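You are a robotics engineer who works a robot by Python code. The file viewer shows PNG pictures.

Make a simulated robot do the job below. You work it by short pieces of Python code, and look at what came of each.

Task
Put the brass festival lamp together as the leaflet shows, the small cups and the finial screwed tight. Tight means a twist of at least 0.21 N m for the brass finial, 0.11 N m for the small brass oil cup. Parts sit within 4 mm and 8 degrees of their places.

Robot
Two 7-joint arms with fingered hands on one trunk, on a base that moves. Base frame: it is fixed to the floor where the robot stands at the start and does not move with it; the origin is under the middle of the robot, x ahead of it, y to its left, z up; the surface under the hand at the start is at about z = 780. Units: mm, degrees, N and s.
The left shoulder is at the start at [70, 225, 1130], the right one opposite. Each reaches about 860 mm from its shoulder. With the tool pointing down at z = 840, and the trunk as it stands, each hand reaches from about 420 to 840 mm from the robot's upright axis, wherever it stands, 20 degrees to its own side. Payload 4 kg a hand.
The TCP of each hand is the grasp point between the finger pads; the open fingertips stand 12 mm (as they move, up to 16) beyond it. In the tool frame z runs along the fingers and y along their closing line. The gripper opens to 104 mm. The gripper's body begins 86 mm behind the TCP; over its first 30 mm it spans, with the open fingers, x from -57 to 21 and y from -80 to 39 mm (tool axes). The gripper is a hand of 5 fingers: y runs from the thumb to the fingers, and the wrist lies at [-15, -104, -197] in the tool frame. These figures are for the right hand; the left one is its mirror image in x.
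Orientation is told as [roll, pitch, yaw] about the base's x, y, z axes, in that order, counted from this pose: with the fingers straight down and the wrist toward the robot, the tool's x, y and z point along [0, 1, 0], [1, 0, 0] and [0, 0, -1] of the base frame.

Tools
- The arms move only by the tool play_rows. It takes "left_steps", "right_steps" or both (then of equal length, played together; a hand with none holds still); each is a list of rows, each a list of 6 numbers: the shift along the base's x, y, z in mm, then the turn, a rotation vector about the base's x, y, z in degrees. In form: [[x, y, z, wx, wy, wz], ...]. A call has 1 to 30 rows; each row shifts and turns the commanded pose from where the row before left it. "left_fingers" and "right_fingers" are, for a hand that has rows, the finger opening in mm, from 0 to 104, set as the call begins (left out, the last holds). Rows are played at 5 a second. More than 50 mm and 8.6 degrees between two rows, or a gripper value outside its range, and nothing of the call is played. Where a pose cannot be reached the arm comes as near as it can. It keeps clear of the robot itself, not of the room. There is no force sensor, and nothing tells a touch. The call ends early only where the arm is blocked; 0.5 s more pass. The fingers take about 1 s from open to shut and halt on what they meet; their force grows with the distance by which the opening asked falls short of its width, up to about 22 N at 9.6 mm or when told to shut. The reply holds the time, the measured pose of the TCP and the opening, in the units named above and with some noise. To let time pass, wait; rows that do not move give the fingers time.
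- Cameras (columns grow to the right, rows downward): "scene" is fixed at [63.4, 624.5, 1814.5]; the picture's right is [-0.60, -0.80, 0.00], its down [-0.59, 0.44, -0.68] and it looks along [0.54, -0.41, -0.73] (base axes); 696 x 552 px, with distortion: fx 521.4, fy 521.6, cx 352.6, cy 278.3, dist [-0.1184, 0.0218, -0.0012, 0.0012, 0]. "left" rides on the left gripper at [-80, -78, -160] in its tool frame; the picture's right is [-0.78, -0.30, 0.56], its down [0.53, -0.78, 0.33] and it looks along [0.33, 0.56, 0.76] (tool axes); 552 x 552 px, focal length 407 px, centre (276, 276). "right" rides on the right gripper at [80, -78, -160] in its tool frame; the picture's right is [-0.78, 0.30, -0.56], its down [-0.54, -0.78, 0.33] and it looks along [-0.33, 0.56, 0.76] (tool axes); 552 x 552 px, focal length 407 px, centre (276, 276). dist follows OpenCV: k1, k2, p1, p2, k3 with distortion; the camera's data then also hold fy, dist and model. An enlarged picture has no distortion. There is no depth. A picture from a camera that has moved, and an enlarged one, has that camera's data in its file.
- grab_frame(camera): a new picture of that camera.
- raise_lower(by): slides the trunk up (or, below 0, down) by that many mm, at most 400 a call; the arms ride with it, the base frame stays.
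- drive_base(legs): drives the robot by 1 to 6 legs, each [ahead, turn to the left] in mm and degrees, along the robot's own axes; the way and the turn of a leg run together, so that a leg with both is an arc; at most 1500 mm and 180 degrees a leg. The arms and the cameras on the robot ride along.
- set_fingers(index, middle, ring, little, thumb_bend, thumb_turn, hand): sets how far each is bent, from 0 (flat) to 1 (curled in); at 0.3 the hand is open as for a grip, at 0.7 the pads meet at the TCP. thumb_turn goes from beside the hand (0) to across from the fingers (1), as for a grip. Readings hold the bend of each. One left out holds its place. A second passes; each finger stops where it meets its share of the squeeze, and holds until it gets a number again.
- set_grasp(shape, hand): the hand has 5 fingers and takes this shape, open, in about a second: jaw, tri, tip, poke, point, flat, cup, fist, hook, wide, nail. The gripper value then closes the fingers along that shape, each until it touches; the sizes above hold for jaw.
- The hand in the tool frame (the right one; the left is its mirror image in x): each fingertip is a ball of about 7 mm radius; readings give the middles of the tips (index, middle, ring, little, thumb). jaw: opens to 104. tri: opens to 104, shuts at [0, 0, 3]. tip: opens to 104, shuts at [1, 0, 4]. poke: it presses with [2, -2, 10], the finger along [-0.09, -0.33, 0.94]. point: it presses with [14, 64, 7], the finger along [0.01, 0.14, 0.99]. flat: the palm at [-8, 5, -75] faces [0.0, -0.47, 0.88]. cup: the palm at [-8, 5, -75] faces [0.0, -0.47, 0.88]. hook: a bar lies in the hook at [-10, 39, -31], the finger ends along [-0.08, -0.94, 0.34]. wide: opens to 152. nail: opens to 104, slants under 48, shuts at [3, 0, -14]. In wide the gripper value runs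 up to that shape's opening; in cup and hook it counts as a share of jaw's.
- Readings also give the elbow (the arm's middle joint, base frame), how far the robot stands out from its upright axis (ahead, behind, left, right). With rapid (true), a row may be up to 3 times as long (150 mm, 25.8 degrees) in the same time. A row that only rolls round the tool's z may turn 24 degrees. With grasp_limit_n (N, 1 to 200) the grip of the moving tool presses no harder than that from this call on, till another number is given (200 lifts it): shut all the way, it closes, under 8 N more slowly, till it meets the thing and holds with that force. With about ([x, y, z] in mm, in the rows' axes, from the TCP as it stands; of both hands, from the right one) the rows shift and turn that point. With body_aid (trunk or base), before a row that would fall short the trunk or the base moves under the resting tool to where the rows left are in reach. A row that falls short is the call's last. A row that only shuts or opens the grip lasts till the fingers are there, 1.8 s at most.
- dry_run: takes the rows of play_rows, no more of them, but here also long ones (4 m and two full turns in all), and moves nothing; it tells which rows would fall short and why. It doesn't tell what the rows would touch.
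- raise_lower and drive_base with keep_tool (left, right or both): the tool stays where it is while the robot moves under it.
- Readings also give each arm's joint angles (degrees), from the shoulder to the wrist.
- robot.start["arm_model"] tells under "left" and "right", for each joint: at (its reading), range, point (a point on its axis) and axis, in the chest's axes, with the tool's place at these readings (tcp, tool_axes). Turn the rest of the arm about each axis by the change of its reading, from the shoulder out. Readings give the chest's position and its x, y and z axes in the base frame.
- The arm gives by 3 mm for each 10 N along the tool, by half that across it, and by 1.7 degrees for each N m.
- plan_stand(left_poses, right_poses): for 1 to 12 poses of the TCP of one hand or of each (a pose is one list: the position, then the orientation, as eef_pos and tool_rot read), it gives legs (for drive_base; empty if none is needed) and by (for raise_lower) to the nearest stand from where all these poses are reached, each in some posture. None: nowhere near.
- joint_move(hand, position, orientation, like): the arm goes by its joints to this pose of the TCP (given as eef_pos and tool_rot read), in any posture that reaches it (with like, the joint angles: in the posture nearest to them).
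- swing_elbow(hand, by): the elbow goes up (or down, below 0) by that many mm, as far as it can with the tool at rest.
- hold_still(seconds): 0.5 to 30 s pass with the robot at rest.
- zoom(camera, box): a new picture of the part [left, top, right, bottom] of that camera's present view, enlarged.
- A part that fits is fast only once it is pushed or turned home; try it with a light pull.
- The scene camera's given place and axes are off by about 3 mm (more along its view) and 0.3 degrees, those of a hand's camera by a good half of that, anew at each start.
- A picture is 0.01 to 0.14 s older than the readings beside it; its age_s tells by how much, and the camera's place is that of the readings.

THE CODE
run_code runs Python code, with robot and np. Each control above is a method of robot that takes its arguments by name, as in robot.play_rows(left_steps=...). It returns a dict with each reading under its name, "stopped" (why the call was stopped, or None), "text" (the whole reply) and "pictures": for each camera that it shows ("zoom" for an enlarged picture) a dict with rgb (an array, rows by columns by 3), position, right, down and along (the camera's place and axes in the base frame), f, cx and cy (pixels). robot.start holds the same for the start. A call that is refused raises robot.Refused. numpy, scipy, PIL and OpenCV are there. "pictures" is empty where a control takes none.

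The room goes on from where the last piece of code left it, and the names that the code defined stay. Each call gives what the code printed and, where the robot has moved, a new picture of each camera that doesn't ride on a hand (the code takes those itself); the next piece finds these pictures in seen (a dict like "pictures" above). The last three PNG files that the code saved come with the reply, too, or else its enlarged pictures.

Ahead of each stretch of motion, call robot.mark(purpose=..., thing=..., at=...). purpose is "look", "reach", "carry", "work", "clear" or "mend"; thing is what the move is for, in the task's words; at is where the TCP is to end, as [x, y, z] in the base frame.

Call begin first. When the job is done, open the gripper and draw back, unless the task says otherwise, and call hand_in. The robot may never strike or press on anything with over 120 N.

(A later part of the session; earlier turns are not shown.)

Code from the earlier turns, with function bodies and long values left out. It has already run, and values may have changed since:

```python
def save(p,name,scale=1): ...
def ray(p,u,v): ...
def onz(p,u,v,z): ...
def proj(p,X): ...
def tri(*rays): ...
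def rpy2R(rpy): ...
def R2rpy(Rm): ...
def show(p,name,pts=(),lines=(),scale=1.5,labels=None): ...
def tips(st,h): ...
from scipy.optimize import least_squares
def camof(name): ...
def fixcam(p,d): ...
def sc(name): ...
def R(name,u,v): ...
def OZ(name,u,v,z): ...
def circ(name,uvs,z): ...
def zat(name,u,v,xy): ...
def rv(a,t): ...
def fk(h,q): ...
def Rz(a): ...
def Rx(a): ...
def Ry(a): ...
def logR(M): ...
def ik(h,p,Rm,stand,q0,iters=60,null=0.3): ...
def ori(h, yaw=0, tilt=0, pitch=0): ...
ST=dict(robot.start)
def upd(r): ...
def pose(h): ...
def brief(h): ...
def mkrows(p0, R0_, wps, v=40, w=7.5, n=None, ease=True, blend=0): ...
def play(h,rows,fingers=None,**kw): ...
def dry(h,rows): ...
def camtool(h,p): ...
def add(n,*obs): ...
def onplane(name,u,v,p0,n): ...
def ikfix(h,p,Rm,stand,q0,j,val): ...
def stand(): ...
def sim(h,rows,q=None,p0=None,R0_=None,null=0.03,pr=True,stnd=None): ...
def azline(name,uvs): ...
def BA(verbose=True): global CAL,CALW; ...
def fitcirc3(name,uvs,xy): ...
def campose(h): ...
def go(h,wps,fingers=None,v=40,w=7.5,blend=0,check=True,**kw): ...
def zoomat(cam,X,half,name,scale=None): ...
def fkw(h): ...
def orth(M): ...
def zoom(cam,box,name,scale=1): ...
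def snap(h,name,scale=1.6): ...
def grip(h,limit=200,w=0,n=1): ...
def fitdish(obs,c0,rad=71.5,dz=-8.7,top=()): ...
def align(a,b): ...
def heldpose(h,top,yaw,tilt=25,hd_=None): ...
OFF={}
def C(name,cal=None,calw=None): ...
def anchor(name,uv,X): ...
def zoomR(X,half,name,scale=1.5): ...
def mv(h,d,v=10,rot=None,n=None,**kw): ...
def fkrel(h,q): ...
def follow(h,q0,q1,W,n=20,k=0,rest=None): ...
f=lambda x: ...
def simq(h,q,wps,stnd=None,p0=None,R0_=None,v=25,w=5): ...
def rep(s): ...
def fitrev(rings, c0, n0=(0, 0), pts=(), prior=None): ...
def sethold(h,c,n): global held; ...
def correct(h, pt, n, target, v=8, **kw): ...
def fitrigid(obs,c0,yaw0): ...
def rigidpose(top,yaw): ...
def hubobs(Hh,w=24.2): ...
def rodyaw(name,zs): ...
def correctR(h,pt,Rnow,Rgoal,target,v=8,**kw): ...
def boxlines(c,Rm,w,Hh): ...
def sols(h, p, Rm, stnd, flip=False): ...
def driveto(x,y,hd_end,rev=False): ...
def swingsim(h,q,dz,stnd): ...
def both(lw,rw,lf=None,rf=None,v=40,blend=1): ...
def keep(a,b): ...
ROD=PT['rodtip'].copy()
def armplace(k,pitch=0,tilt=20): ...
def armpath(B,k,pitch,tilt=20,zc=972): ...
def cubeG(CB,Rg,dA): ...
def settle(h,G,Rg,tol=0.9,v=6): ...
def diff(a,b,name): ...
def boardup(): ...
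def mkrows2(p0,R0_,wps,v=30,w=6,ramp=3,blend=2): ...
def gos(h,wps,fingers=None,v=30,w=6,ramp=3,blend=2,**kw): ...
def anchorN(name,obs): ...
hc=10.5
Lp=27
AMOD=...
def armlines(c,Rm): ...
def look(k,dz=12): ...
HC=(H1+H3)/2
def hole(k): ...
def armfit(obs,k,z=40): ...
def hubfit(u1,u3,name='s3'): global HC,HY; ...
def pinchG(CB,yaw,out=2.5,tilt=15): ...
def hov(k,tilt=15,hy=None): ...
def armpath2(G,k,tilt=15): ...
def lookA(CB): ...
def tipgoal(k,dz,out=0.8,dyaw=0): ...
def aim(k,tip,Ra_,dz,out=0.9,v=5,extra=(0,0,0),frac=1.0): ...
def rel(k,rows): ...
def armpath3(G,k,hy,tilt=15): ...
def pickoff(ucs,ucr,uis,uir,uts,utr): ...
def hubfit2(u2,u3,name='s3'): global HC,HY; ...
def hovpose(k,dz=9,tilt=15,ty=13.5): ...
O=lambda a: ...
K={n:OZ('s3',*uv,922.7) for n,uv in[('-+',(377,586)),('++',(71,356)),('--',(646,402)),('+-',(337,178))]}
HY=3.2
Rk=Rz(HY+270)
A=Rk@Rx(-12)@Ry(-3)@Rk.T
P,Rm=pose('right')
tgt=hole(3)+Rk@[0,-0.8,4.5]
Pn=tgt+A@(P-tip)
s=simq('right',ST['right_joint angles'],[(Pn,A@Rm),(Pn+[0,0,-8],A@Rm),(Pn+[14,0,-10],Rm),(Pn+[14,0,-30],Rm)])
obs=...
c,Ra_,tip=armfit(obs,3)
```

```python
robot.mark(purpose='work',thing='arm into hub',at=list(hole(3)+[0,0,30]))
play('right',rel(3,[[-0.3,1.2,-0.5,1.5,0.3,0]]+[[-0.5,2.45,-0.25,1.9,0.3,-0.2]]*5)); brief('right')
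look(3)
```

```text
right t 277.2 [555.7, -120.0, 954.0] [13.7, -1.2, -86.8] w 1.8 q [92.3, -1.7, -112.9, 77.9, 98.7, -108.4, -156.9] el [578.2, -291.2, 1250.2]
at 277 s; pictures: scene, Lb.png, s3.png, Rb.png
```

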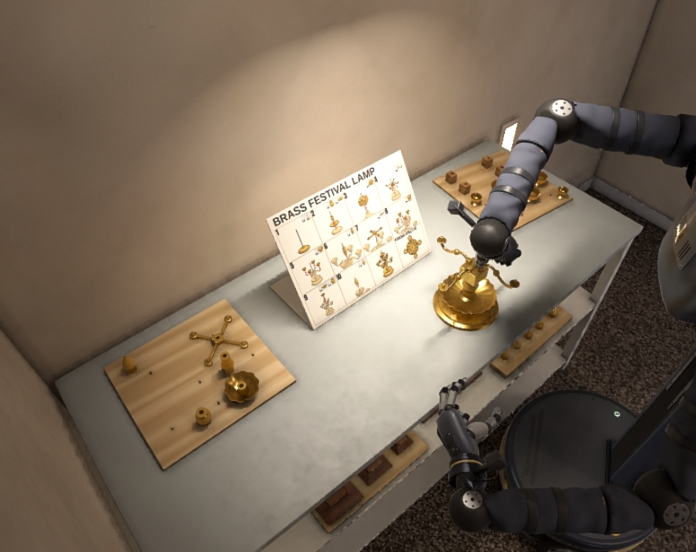

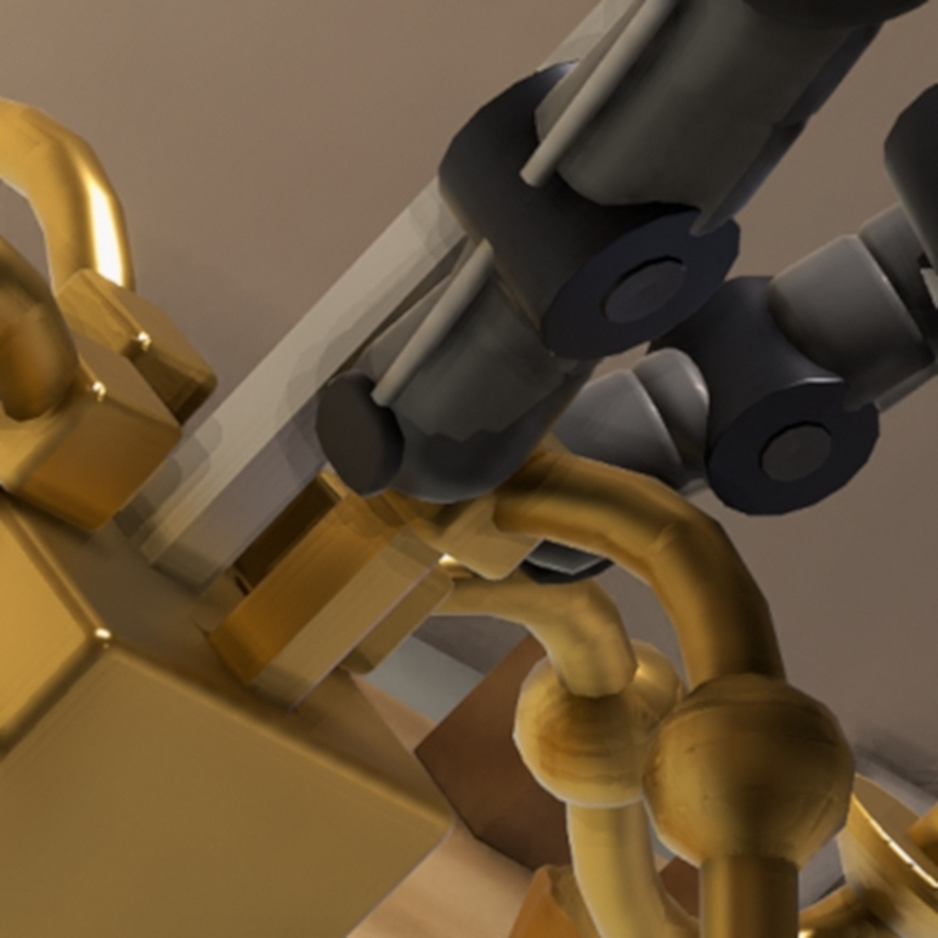

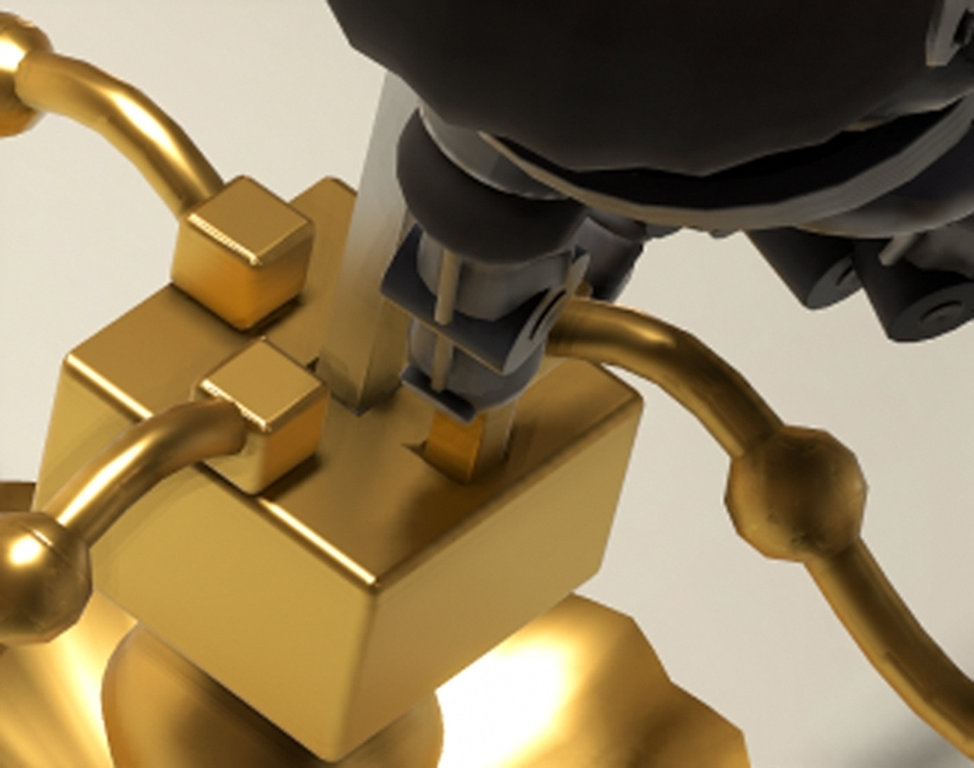

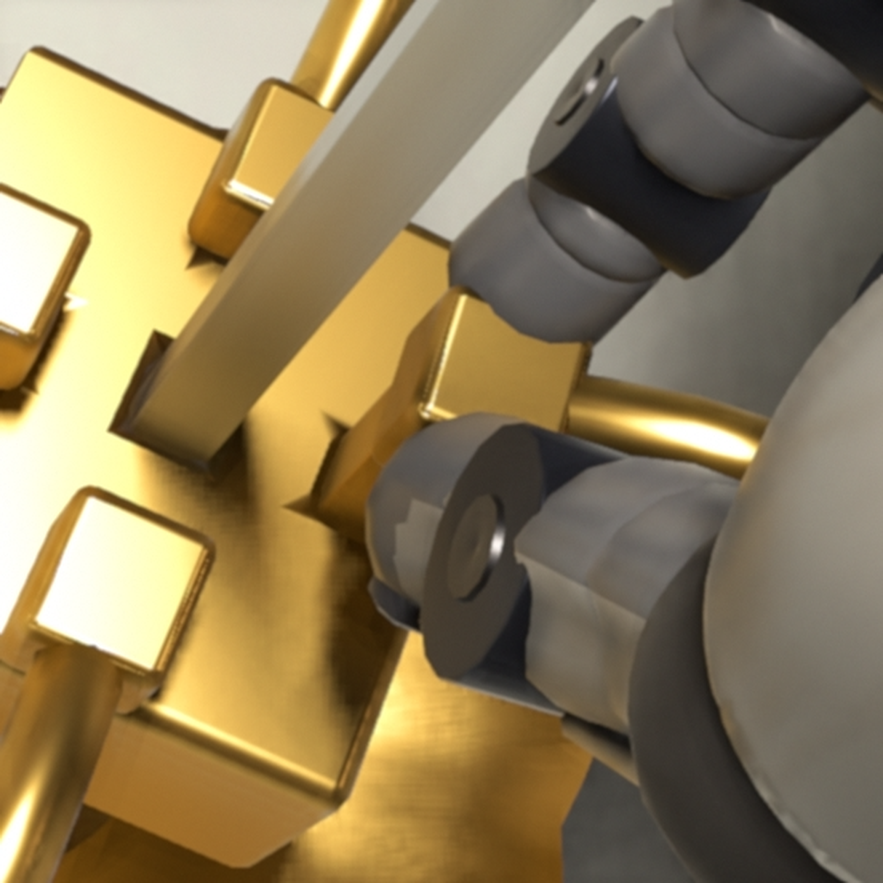

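```python
Kn=OZ('s3',373,586,922.7); sh=Kn-K['-+']; print(sh); HC=HC+sh; K={n:K[n]+sh for n in K}
anchorN('Lb',[((101,637),K['-+'])])
anchorN('Rb',[((321,411),hole(3)+Rk@[4.25,5.0,0]),((280,506),hole(3)+Rk@[-4.25,5.0,0]),((342,795),K['-+'])])
obs=[('Lb',(497,580),'b+-'),('Lb',(432,535),'b--'),('Rb',(461,287),'t++'),('Rb',(425,410),'t-+'),('Rb',(592,342),'t+-')]
def cubefit(obs,k):
    def f(x):
        c=hole(k)+Rz(HY+90*k)@x[:3]; tp=hole(k)+[0,0,x[2]-hc-Lp]; tp=hole(k)+[0,0,(x[2]-hc-Lp)/2]
        Rm=align(np.array([0,0,1.]),(c-tp)/np.linalg.norm(c-tp))@Rz(HY+90*k+x[3]); out=[]
        for n,uv,kk in obs:
            c_=C(n); W=c+Rm@np.array(AMOD[kk]); out+=list((proj(c_,W)*sc(n)-uv)*np.linalg.norm(W-c_['position'])/c_['f']/sc(n))
        return np.array(out)
    s=least_squares(f,[0,-1,30,0.1]); print('top rel',s.x.round(1),s.fun.round(1)); return s.x
cubefit(obs,3)
L=[np.array([hole(3)+Rk@[sx*3,sy*3,z] for z in(0,20)]) for sx,sy in[(-1,1),(1,-1),(-1,-1)]]
show(C('Lb'),'o1',lines=L,scale=1.7); show(C('s3'),'o3',lines=L,scale=1.4)
```

```text
[ 0.17  0.83 -0.  ]
Lb off [1.8 1.3 1.7] spread 0.0
Rb off [-1.4  0.2  0.1] spread 0.9
top rel [ 0.9 -2.5 30.6  3.6] [-0.  -0.3 -0.5  0.1  0.4 -0.2  0.2  0.1 -0.2 -0.2]
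at 277 s; pictures: o1.png, o3.png
```

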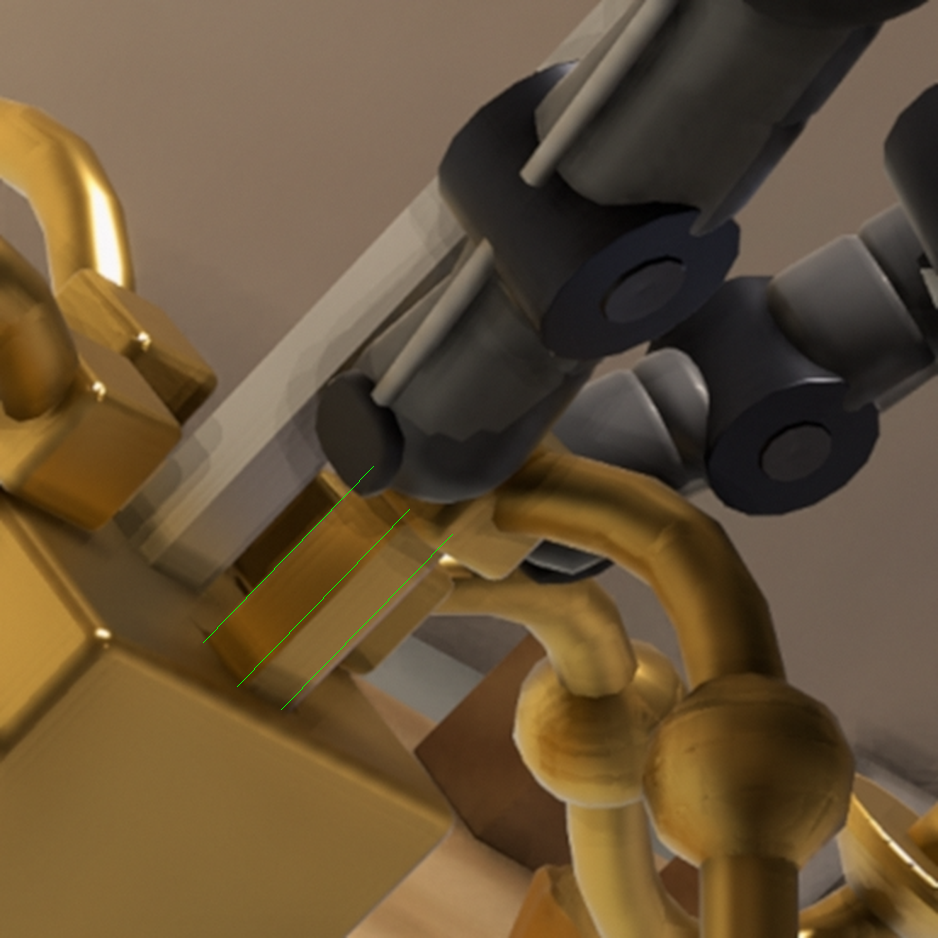

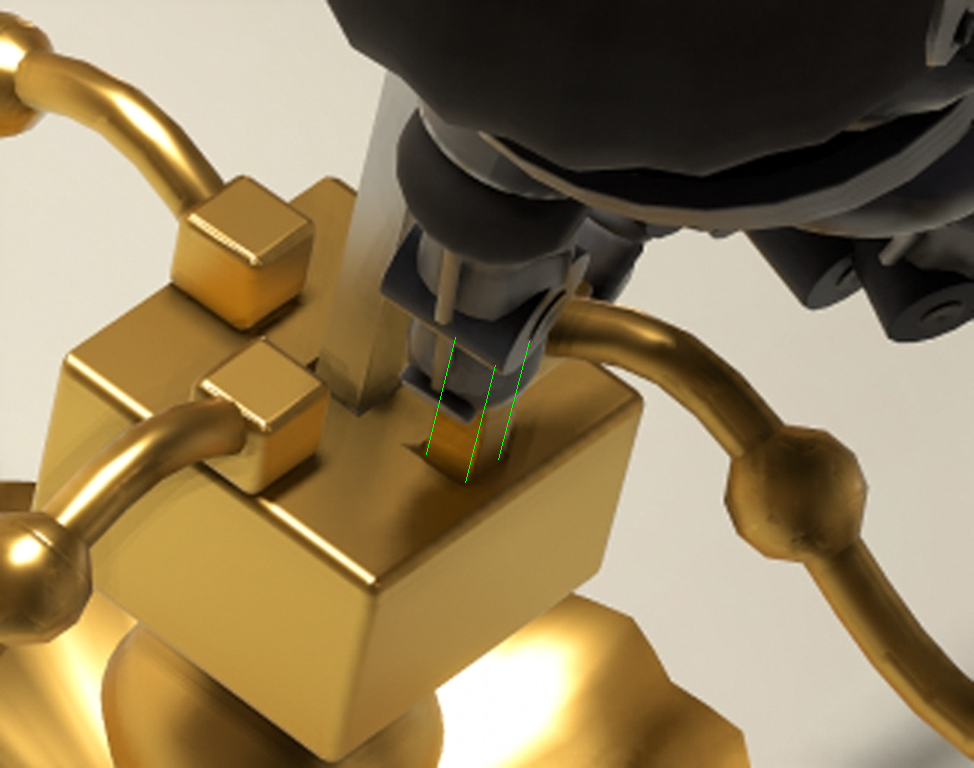

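```python
robot.mark(purpose='work',thing='arm into hub',at=[558,-119.5,933])
play('right',rel(3,[[-0.3,1.3,0,0,0,-1],[-0.2,1.1,-1,0,0,-1],[0,0,-3,0,0,0],[0,0,-3,0,0,0]]),fingers=0,grasp_limit_n=16); brief('right')
look(3,8)
```

```text
right t 278.3 [558.8, -118.4, 949.6] [13.6, -1.4, -88.7] w 2.6 q [90.0, -1.6, -111.4, 75.7, 97.1, -109.6, -156.4] el [581.1, -290.7, 1241.4]
at 278 s; pictures: scene, Lb.png, s3.png, Rb.png
```

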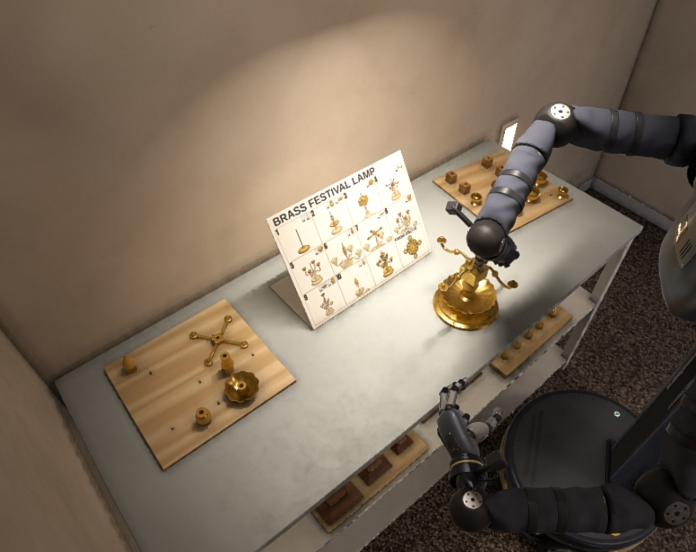

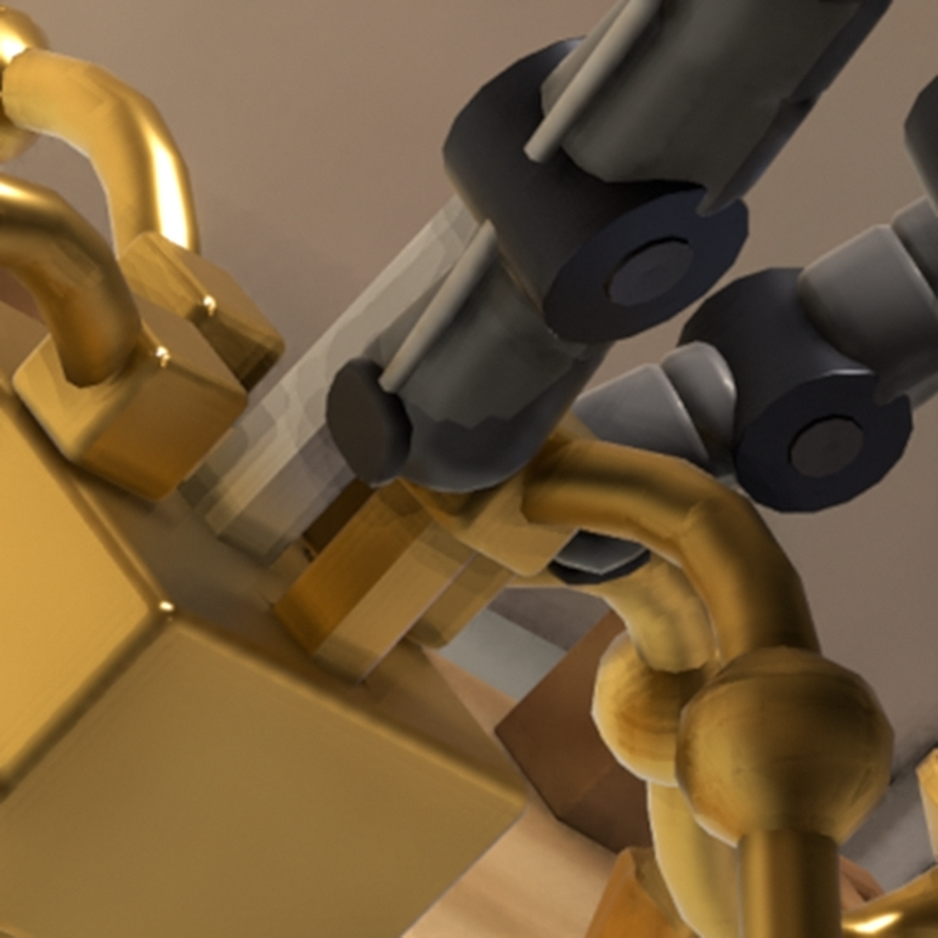

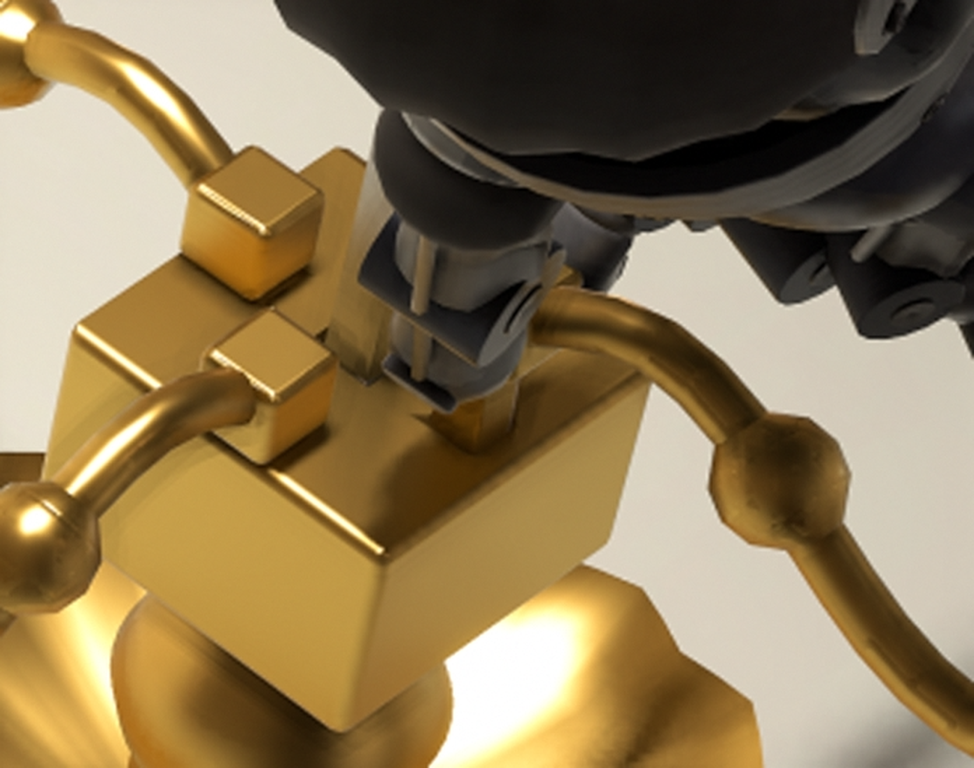

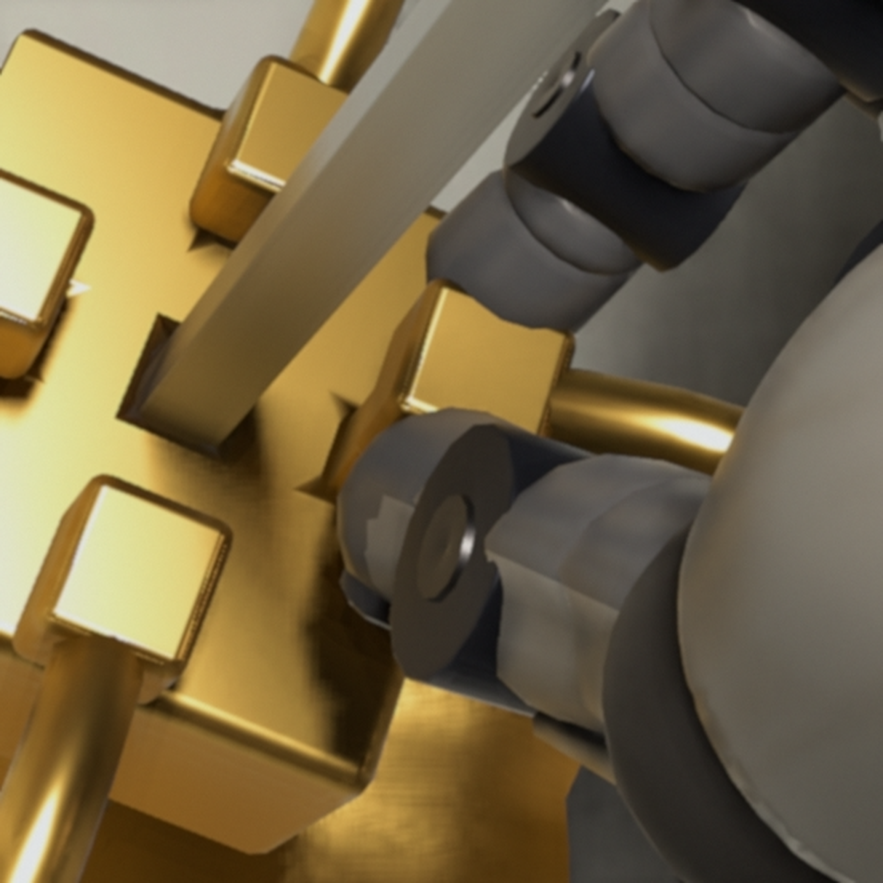

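```python
play('right',rel(3,[[0,-0.3,-2.5,0,0,0]]+[[0,0,-3,0,0,0]]*4+[[0,0,-1.5,0,0,0]])); brief('right')
look(3,6)
```

```text
right t 279.6 [557.1, -118.7, 934.1] [13.7, -1.4, -88.7] w 2.5 q [88.3, -2.0, -112.1, 74.9, 95.9, -108.6, -156.4] el [575.8, -289.9, 1231.1]
at 280 s; pictures: scene, Lb.png, s3.png, Rb.png
```

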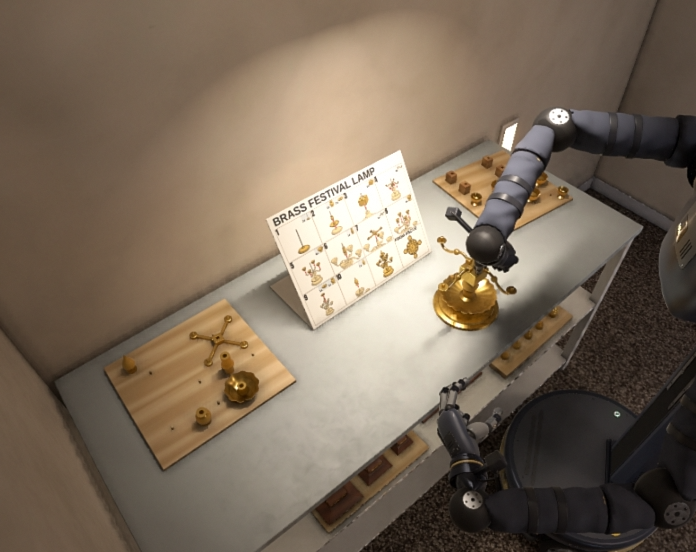

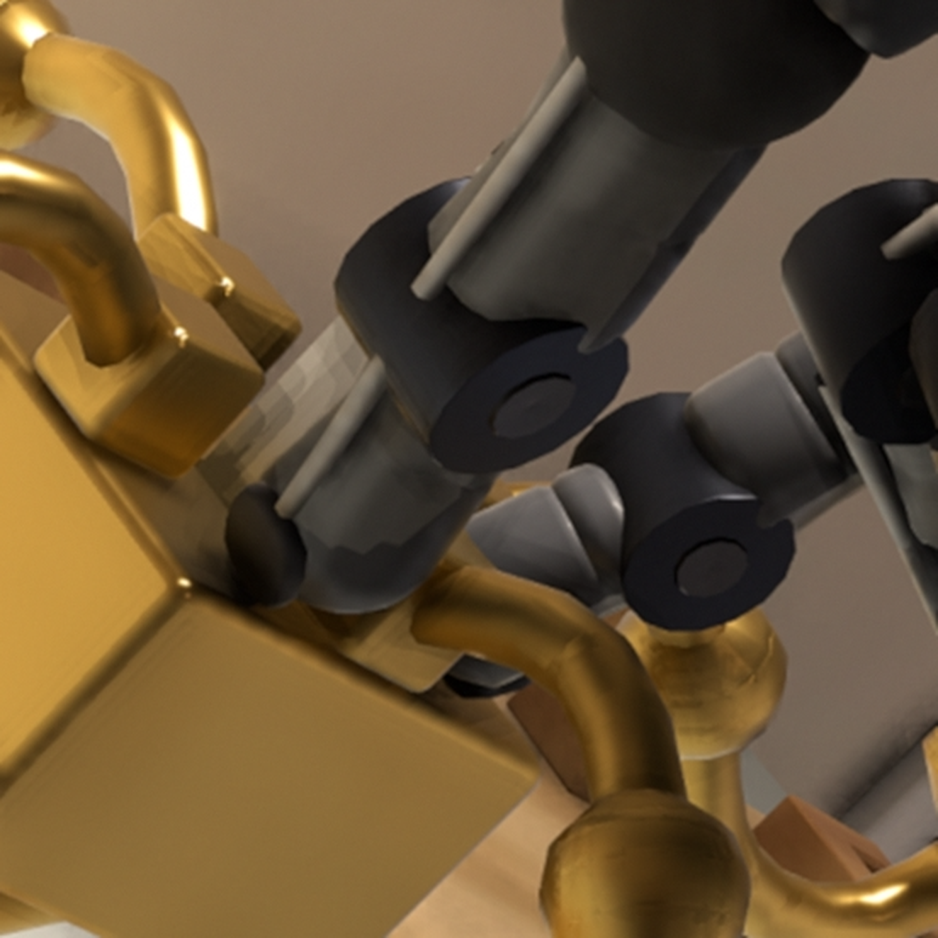

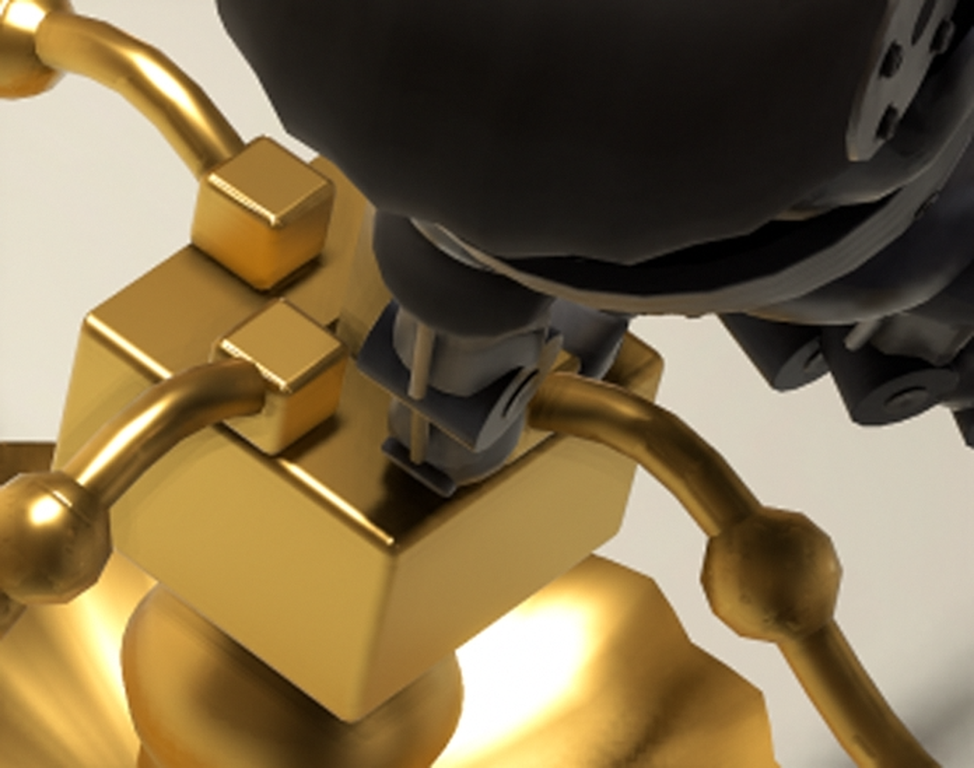

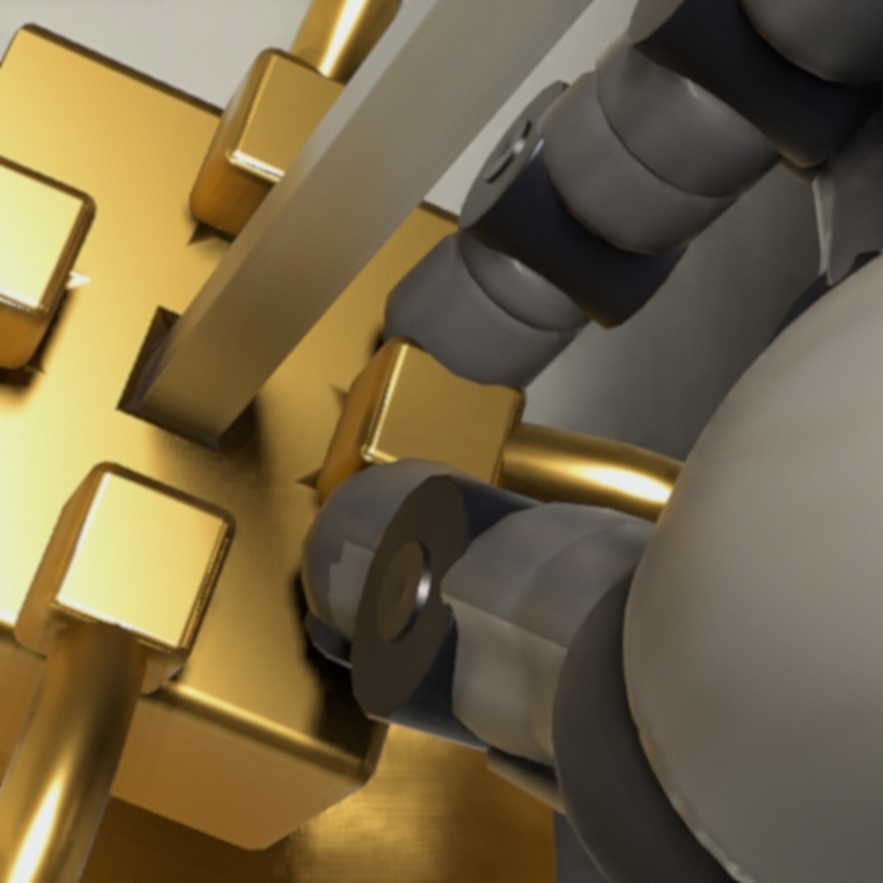

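```python
zoomat('scene',[780,-545,810],170,'s5',1.4)
zoomat('left',[780,-545,810],130,'La',1.7); OFF.pop('La',None); OFF.pop('s5',None)
zoomat('scene',[740,-480,810],70,'s6',1.4)
```

```text
at 280 s; pictures: s5.png, La.png, s6.png
```

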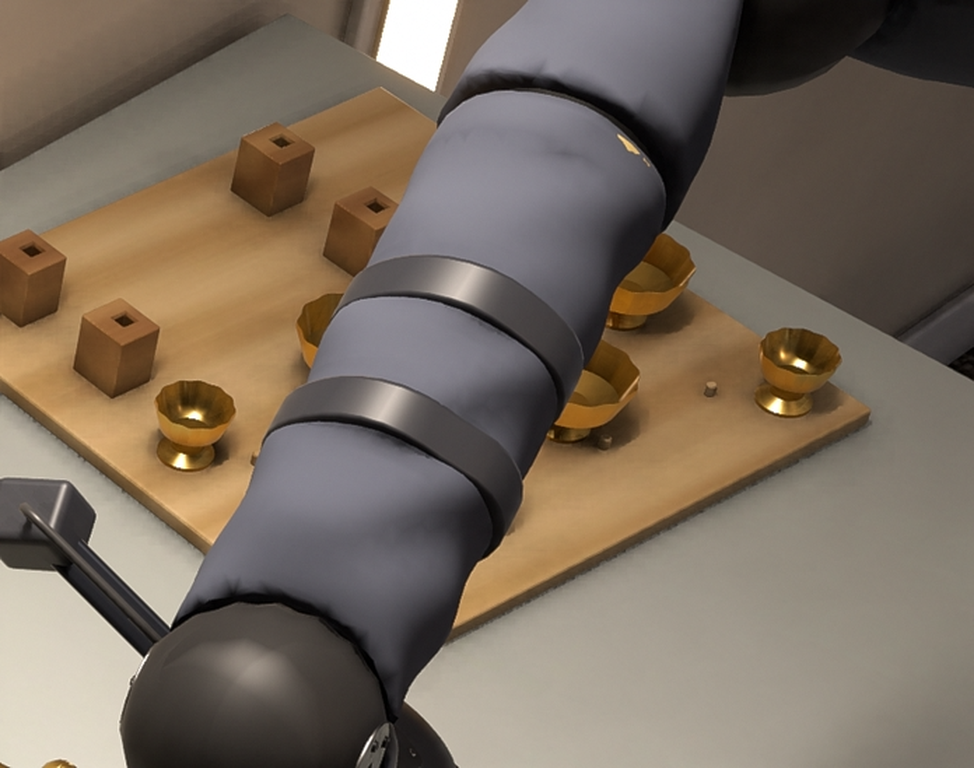

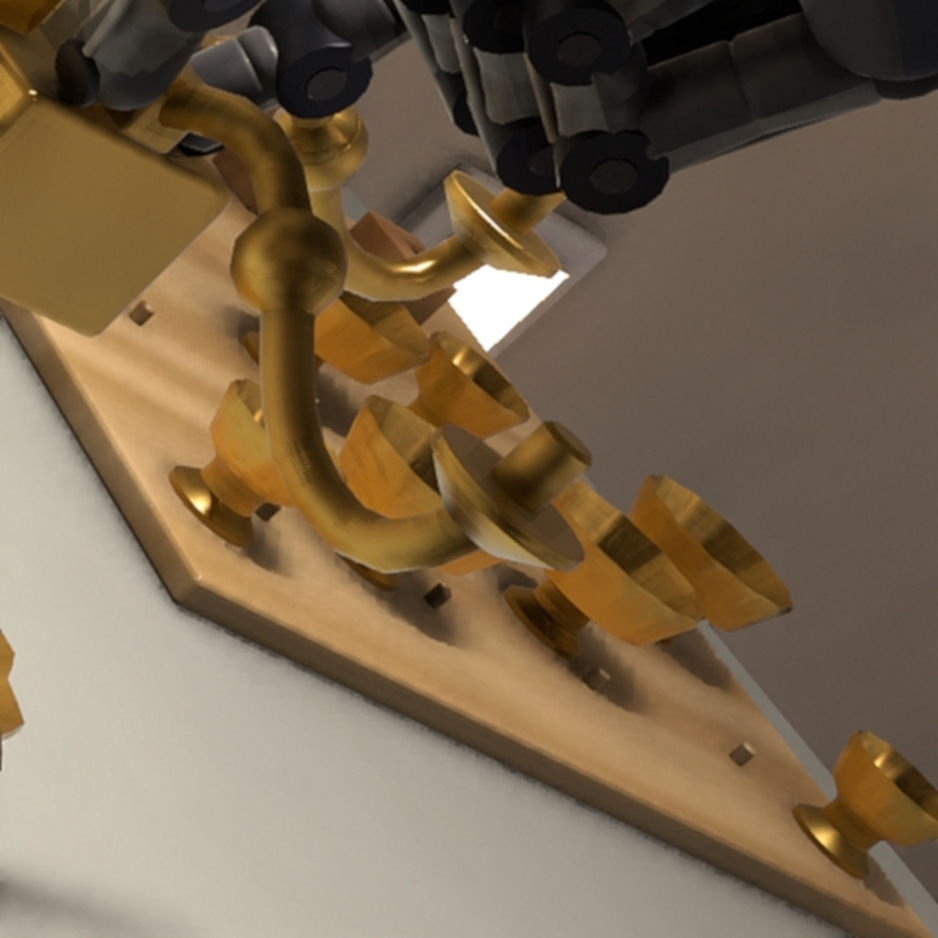

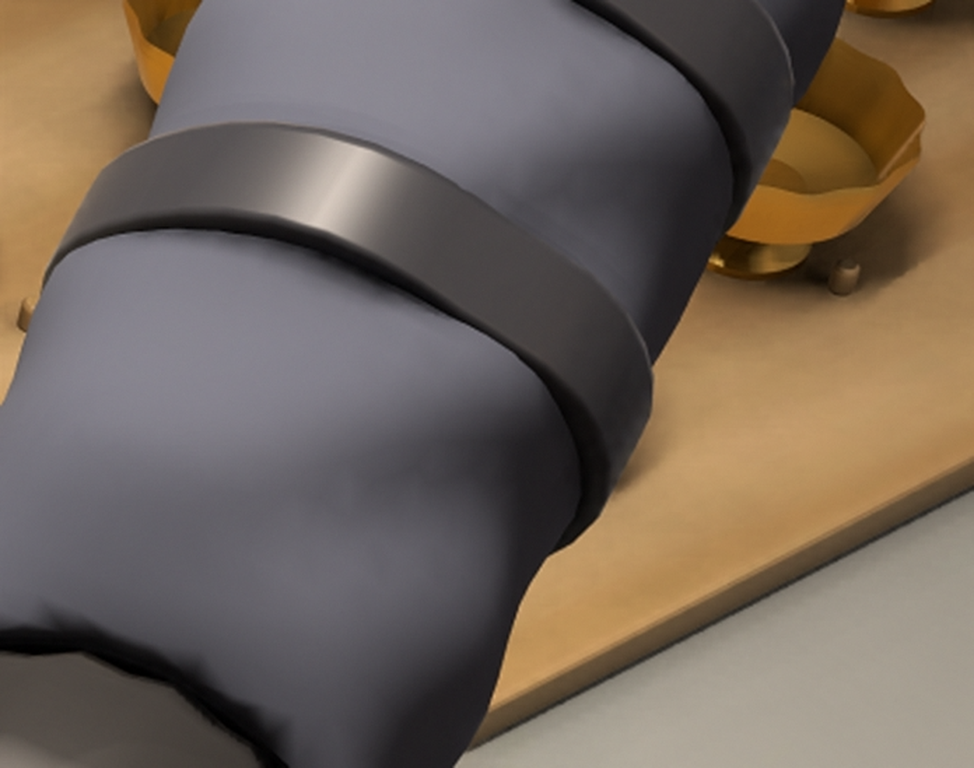

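```python
P,Rm=pose('right'); q0=ST['right_joint angles']; O=lambda a,t=0:ori('right',a,t,0)
back=[(P+[-8,0,30],Rm),([505,-195,985],O(245,12)),([570,-320,980],O(175,6)),([690,-440,945],O(95)),([735,-490,900],O(60))]
s0=simq('right',q0,back); print(rep(s0))
CP=[np.r_[ROD[:2],960]+108*(Rz(3+90*k-90)@[1,0,0]) for k in range(4)]
cups=[(735,-490),(735,-590),(830,-530),(790,-690)]
for el in(0,-40):
  qa=swingsim('right',s0['q'],el,stand())
  for yp in(30,60):
    for cp in cups:
        s=simq('right',qa,[(np.r_[cp,870],O(yp)),(np.r_[cp,820],O(yp))]); print(el,'pick',yp,cp,s['q'].round(),s['mg'].min().round())
  for k in range(4):
    for yp in(30,60,90):
        s=simq('right',qa,[([660,-330,1010],O(yp)),(CP[k]+[0,0,50],O(yp)),(CP[k],O(yp))]); print(el,'place',k,yp,s['q'].round(),s['mg'].min().round())
```

```text
q [  81.   95. -110.  107.   98.  -27.  -24.] margins [79. 21. 35. 36. 40.  4. 16.] err 0 minJ6 27 el_end [ 498. -777. 1244.] ymax -290 zmin 1242
0 pick 30 (735, -490) [  76.   86. -121.  108.   19.  -25.   78.] 26.0
0 pick 30 (735, -590) [  89.   98. -134.  102.   39.  -12.   49.] 13.0
0 pick 30 (830, -530) [  73.   81. -114.   86.   64.  -14.   34.] 33.0
0 pick 30 (790, -690) [  98.   97. -143.   79.  144.  -15.  -58.] 4.0
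0 pick 60 (735, -490) [  74.   86. -117.   98.  110.  -12.  -36.] 30.0
0 pick 60 (735, -590) [  89.   95. -134.   90.  147.  -21.  -80.] 13.0
0 pick 60 (830, -530) [  70.   78. -111.   72.  148.  -26.  -74.] 16.0
0 pick 60 (790, -690) [  85.   87. -139.   62.  178.  -41. -107.] -14.0
0 place 0 30 [  82.   48. -102.  133.   36.  -84.   97.] 7.0
0 place 0 60 [  81.   58. -101.  132.   42.  -59.   62.] 10.0
0 place 0 90 [  85.   61. -103.  124.   70.  -41.   14.] 18.0
0 place 1 30 [ 84.  34. -99. 101.  45. -71.  83.] 9.0
0 place 1 60 [ 84.  40. -98.  99.  57. -50.  47.] 15.0
0 place 1 90 [  86.   40. -100.   90.   92.  -40.   -8.] 26.0
0 place 2 30 [ 83.  11. -98.  94.  45. -82.  94.] 9.0
0 place 2 60 [ 83.  19. -98.  97.  49. -61.  64.] 15.0
0 place 2 90 [  86.   22. -101.   91.   74.  -42.   20.] 25.0
0 place 3 30 [  81.   16. -101.  125.   41.  -99.  114.] 5.0
0 place 3 60 [  81.   27. -101.  129.   37.  -77.   84.] 7.0
0 place 3 90 [  82.   35. -101.  125.   50.  -53.   47.] 14.0
-40 pick 30 (735, -490) [ 156.  104. -190.  108.   35.  -32.   48.] -43.0
-40 pick 30 (735, -590) [ 130.  116. -155.  102.   61.  -30.    8.] -8.0
-40 pick 30 (830, -530) [  98.   77. -146.   86.   51.   -8.   53.] -14.0
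-40 pick 30 (790, -690) [ 135.  115. -154.   79.   96.  -33.  -32.] -7.0
-40 pick 60 (735, -490) [ 107.   82. -155.   98.  129.   -8.  -51.] -19.0
-40 pick 60 (735, -590) [ 136.  113. -159.   90.  105.  -39.  -55.] -12.0
-40 pick 60 (830, -530) [  90.   74. -139.   72.  169.  -24.  -87.] -17.0
-40 pick 60 (790, -690) [ 153.  112. -166.   62.  118.  -54.  -79.] -19.0
-40 place 0 30 [ 109.   37. -132.  133.   40.  -69.  116.] -4.0
-40 place 0 60 [ 108.   50. -132.  132.   38.  -47.   80.] -4.0
-40 place 0 90 [ 117.   48. -143.  124.   66.  -19.   31.] -4.0
-40 place 1 30 [ 106.   25. -129.  101.   55.  -54.   99.] -4.0
-40 place 1 60 [ 106.   32. -130.   99.   61.  -32.   63.] -4.0
-40 place 1 90 [ 106.   32. -132.   90.  119.  -22.  -18.] -4.0
-40 place 2 30 [ 103.    4. -122.   94.   61.  -64.  108.] -4.0
-40 place 2 60 [ 102.   12. -122.   97.   57.  -44.   80.] -4.0
-40 place 2 90 [ 111.    8. -138.   91.   98.  -12.   25.] -4.0
-40 place 3 30 [ 105.    7. -121.  125.   53.  -80.  131.] -4.0
-40 place 3 60 [ 102.   20. -121.  129.   40.  -63.  102.] -4.0
-40 place 3 90 [ 103.   27. -123.  125.   45.  -38.   66.] -4.0
at 280 s; pictures: none, as the robot has not moved
```

```python
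back=[(P+[-8,0,30],Rm),([505,-195,985],O(245,12)),([565,-300,985],O(170,6)),([625,-335,980],O(95))]
s0=simq('right',q0,back); print(rep(s0)); st=stand()
for dz in(0,-60):
 s_=(st[0],st[1],st[2],st[3]+dz); qb=simq('right',s0['q'],[back[-1]],stnd=s_)['q']
 for el in(-60,-110,-160,-210):
  qa=swingsim('right',qb,el,s_); out=[]
  for yp,ypl in[(20,70),(45,70),(20,95),(45,95)]:
    q=qa; mg=99; j6=99; j2=0; zm=9999
    for cp,k in zip(cups,(2,1,3,0)):
        s=simq('right',q,[(np.r_[cp,880],O(yp)),(np.r_[cp,820],O(yp)),(np.r_[cp,880],O(yp)),([660,-300,1010],O(ypl)),(CP[k]+[0,0,40],O(ypl)),(CP[k],O(ypl)),(CP[k]+[0,0,50],O(ypl)),([660,-300,1010],O(ypl))],stnd=s_,v=50,w=10)
        q=s['q']; mg=min(mg,s['mg'].min()); j6=min(j6,s['j6']); j2=max(j2,s['Q'][:,1].max()); zm=min(zm,s['E'][:,2].min())
    out.append((yp,ypl,round(mg),round(j6),round(j2),round(zm)))
  print(dz,el,qa.round(),out)
```

```text
q [  92.   81. -107.  123.   98.  -43.  -27.] margins [78. 21. 35. 21. 39.  4. 16.] err 0 minJ6 43 el_end [ 559. -727. 1247.] ymax -290 zmin 1245
0 -60 [ 31.  78. -40. 123.  92. -55. -25.] [(20, 70, 2, 0, 131, 1021), (45, 70, -11, 1, 158, 1068), (20, 95, 17, 3, 108, 1031), (45, 95, -13, 7, 104, 1030)]
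0 -110 [ 15.  69. -18. 123.  87. -65. -26.] [(20, 70, 11, 0, 110, 1017), (45, 70, -15, 5, 158, 1045), (20, 95, 17, 3, 108, 1028), (45, 95, -42, 1, 189, 1093)]
0 -160 [ 10.  60.  -8. 123.  82. -75. -27.] [(20, 70, 11, 0, 111, 1017), (45, 70, -11, 2, 158, 1043), (20, 95, -13, 2, 160, 1023), (45, 95, -42, 1, 189, 1057)]
0 -210 [  9.  49.   0. 123.  77. -87. -29.] [(20, 70, 11, 49, 75, 978), (45, 70, 2, 20, 131, 1002), (20, 95, -2, 2, 149, 977), (45, 95, -4, 5, 151, 1002)]
-60 -60 [ 36.  78. -33. 124.  97. -63. -22.] [(20, 70, -24, 2, 171, 1028), (45, 70, -13, 11, 160, 1005), (20, 95, -43, 5, 190, 1053), (45, 95, -34, 2, 181, 1019)]
-60 -110 [ 22.  69. -15. 124.  92. -73. -21.] [(20, 70, -14, 6, 161, 1021), (45, 70, -12, 30, 159, 978), (20, 95, -38, 2, 185, 1001), (45, 95, 1, 13, 139, 971)]
-60 -160 [ 18.  59.  -5. 124.  87. -84. -21.] [(20, 70, 10, 56, 83, 974), (45, 70, -10, 19, 157, 994), (20, 95, -38, 2, 185, 971), (45, 95, -34, 2, 181, 993)]
-60 -210 [ 18.  48.   2. 124.  81. -96. -23.] [(20, 70, 9, 58, 85, 923), (45, 70, 0, 5, 147, 939), (20, 95, 6, 11, 141, 922), (45, 95, 9, 15, 138, 939)]
at 280 s; pictures: none, as the robot has not moved
```

```python
robot.mark(purpose='clear',thing='arm',at=[625,-335,980])
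play('right',[[0,0,0,0,0,0],[-0.5,0,2,0,0,0]],fingers=23)
P,Rm=pose('right'); back[0]=(P+[-8,0,30],Rm)
r=gos('right',back,v=45,w=8.3,ramp=2)
if r is not None and not r['stopped']:
    robot.mark(purpose='reach',thing='large cup',at=[735,-490,822])
    upd(robot.swing_elbow(hand='right',by=-215)); upd(robot.set_grasp(shape='tri',hand='right')); brief('right')
zoomat('scene',[780,-545,810],170,'s5',1.4); snap('right','Ra',1.6); zoomat('scene',np.r_[ROD[:2],930],130,'s4',1.4)
```

```text
right t 287.1 [624.2, -335.1, 978.9] [0.0, -0.1, 95.0] w 24.7 q [95.2, 81.5, -110.1, 123.6, 97.9, -42.4, -26.2] el [557.5, -727.3, 1245.8]
right t 291.1 [624.3, -335.1, 978.8] [-0.1, -0.1, 95.1] w 95.8 q [7.8, 48.6, 0.4, 123.5, 76.7, -86.4, -28.7] el [503.4, -676.3, 1039.4]
at 292 s; pictures: scene, s5.png, Ra.png, s4.png
```

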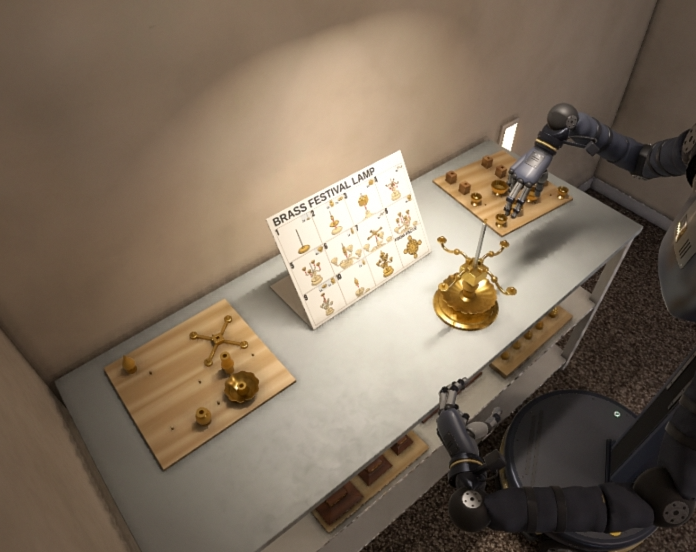

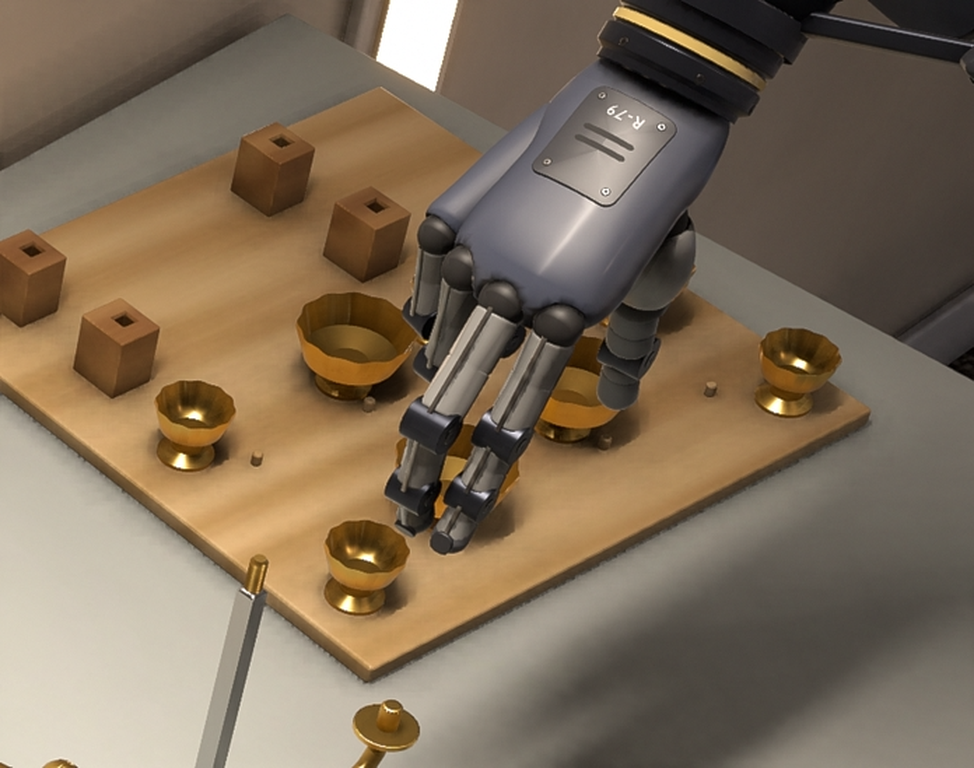

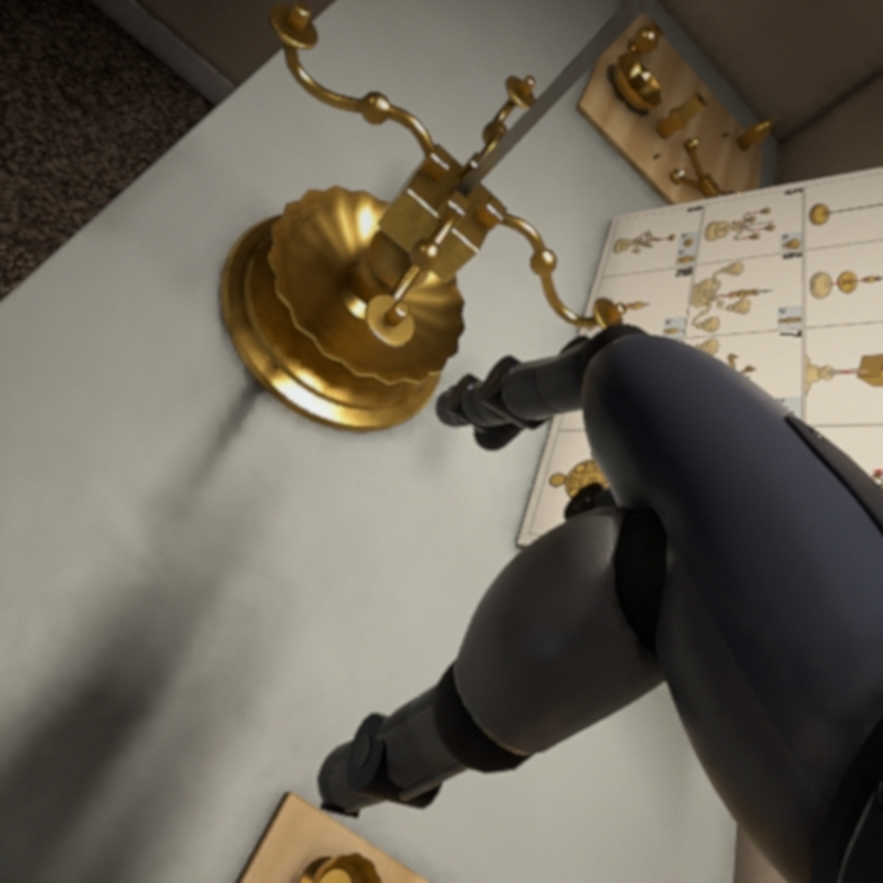

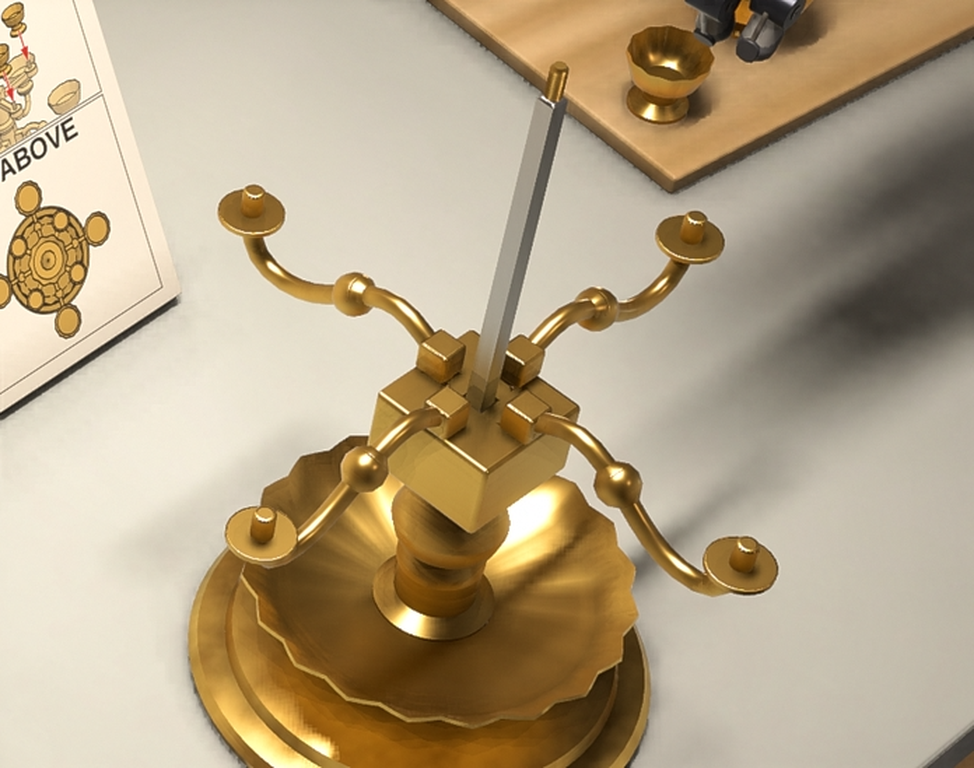

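```python
for n in('s4','s5','s6','La','Lb','Ra'): OFF.pop(n,None)
zoomat('scene',[830,-530,812],45,'s6',1.4); zoomat('left',[760,-560,812],90,'La',1.7); zoomat('left',np.r_[ROD[:2],940],140,'Lb',1.7)
```

```text
at 296 s; pictures: s6.png, La.png, Lb.png
```

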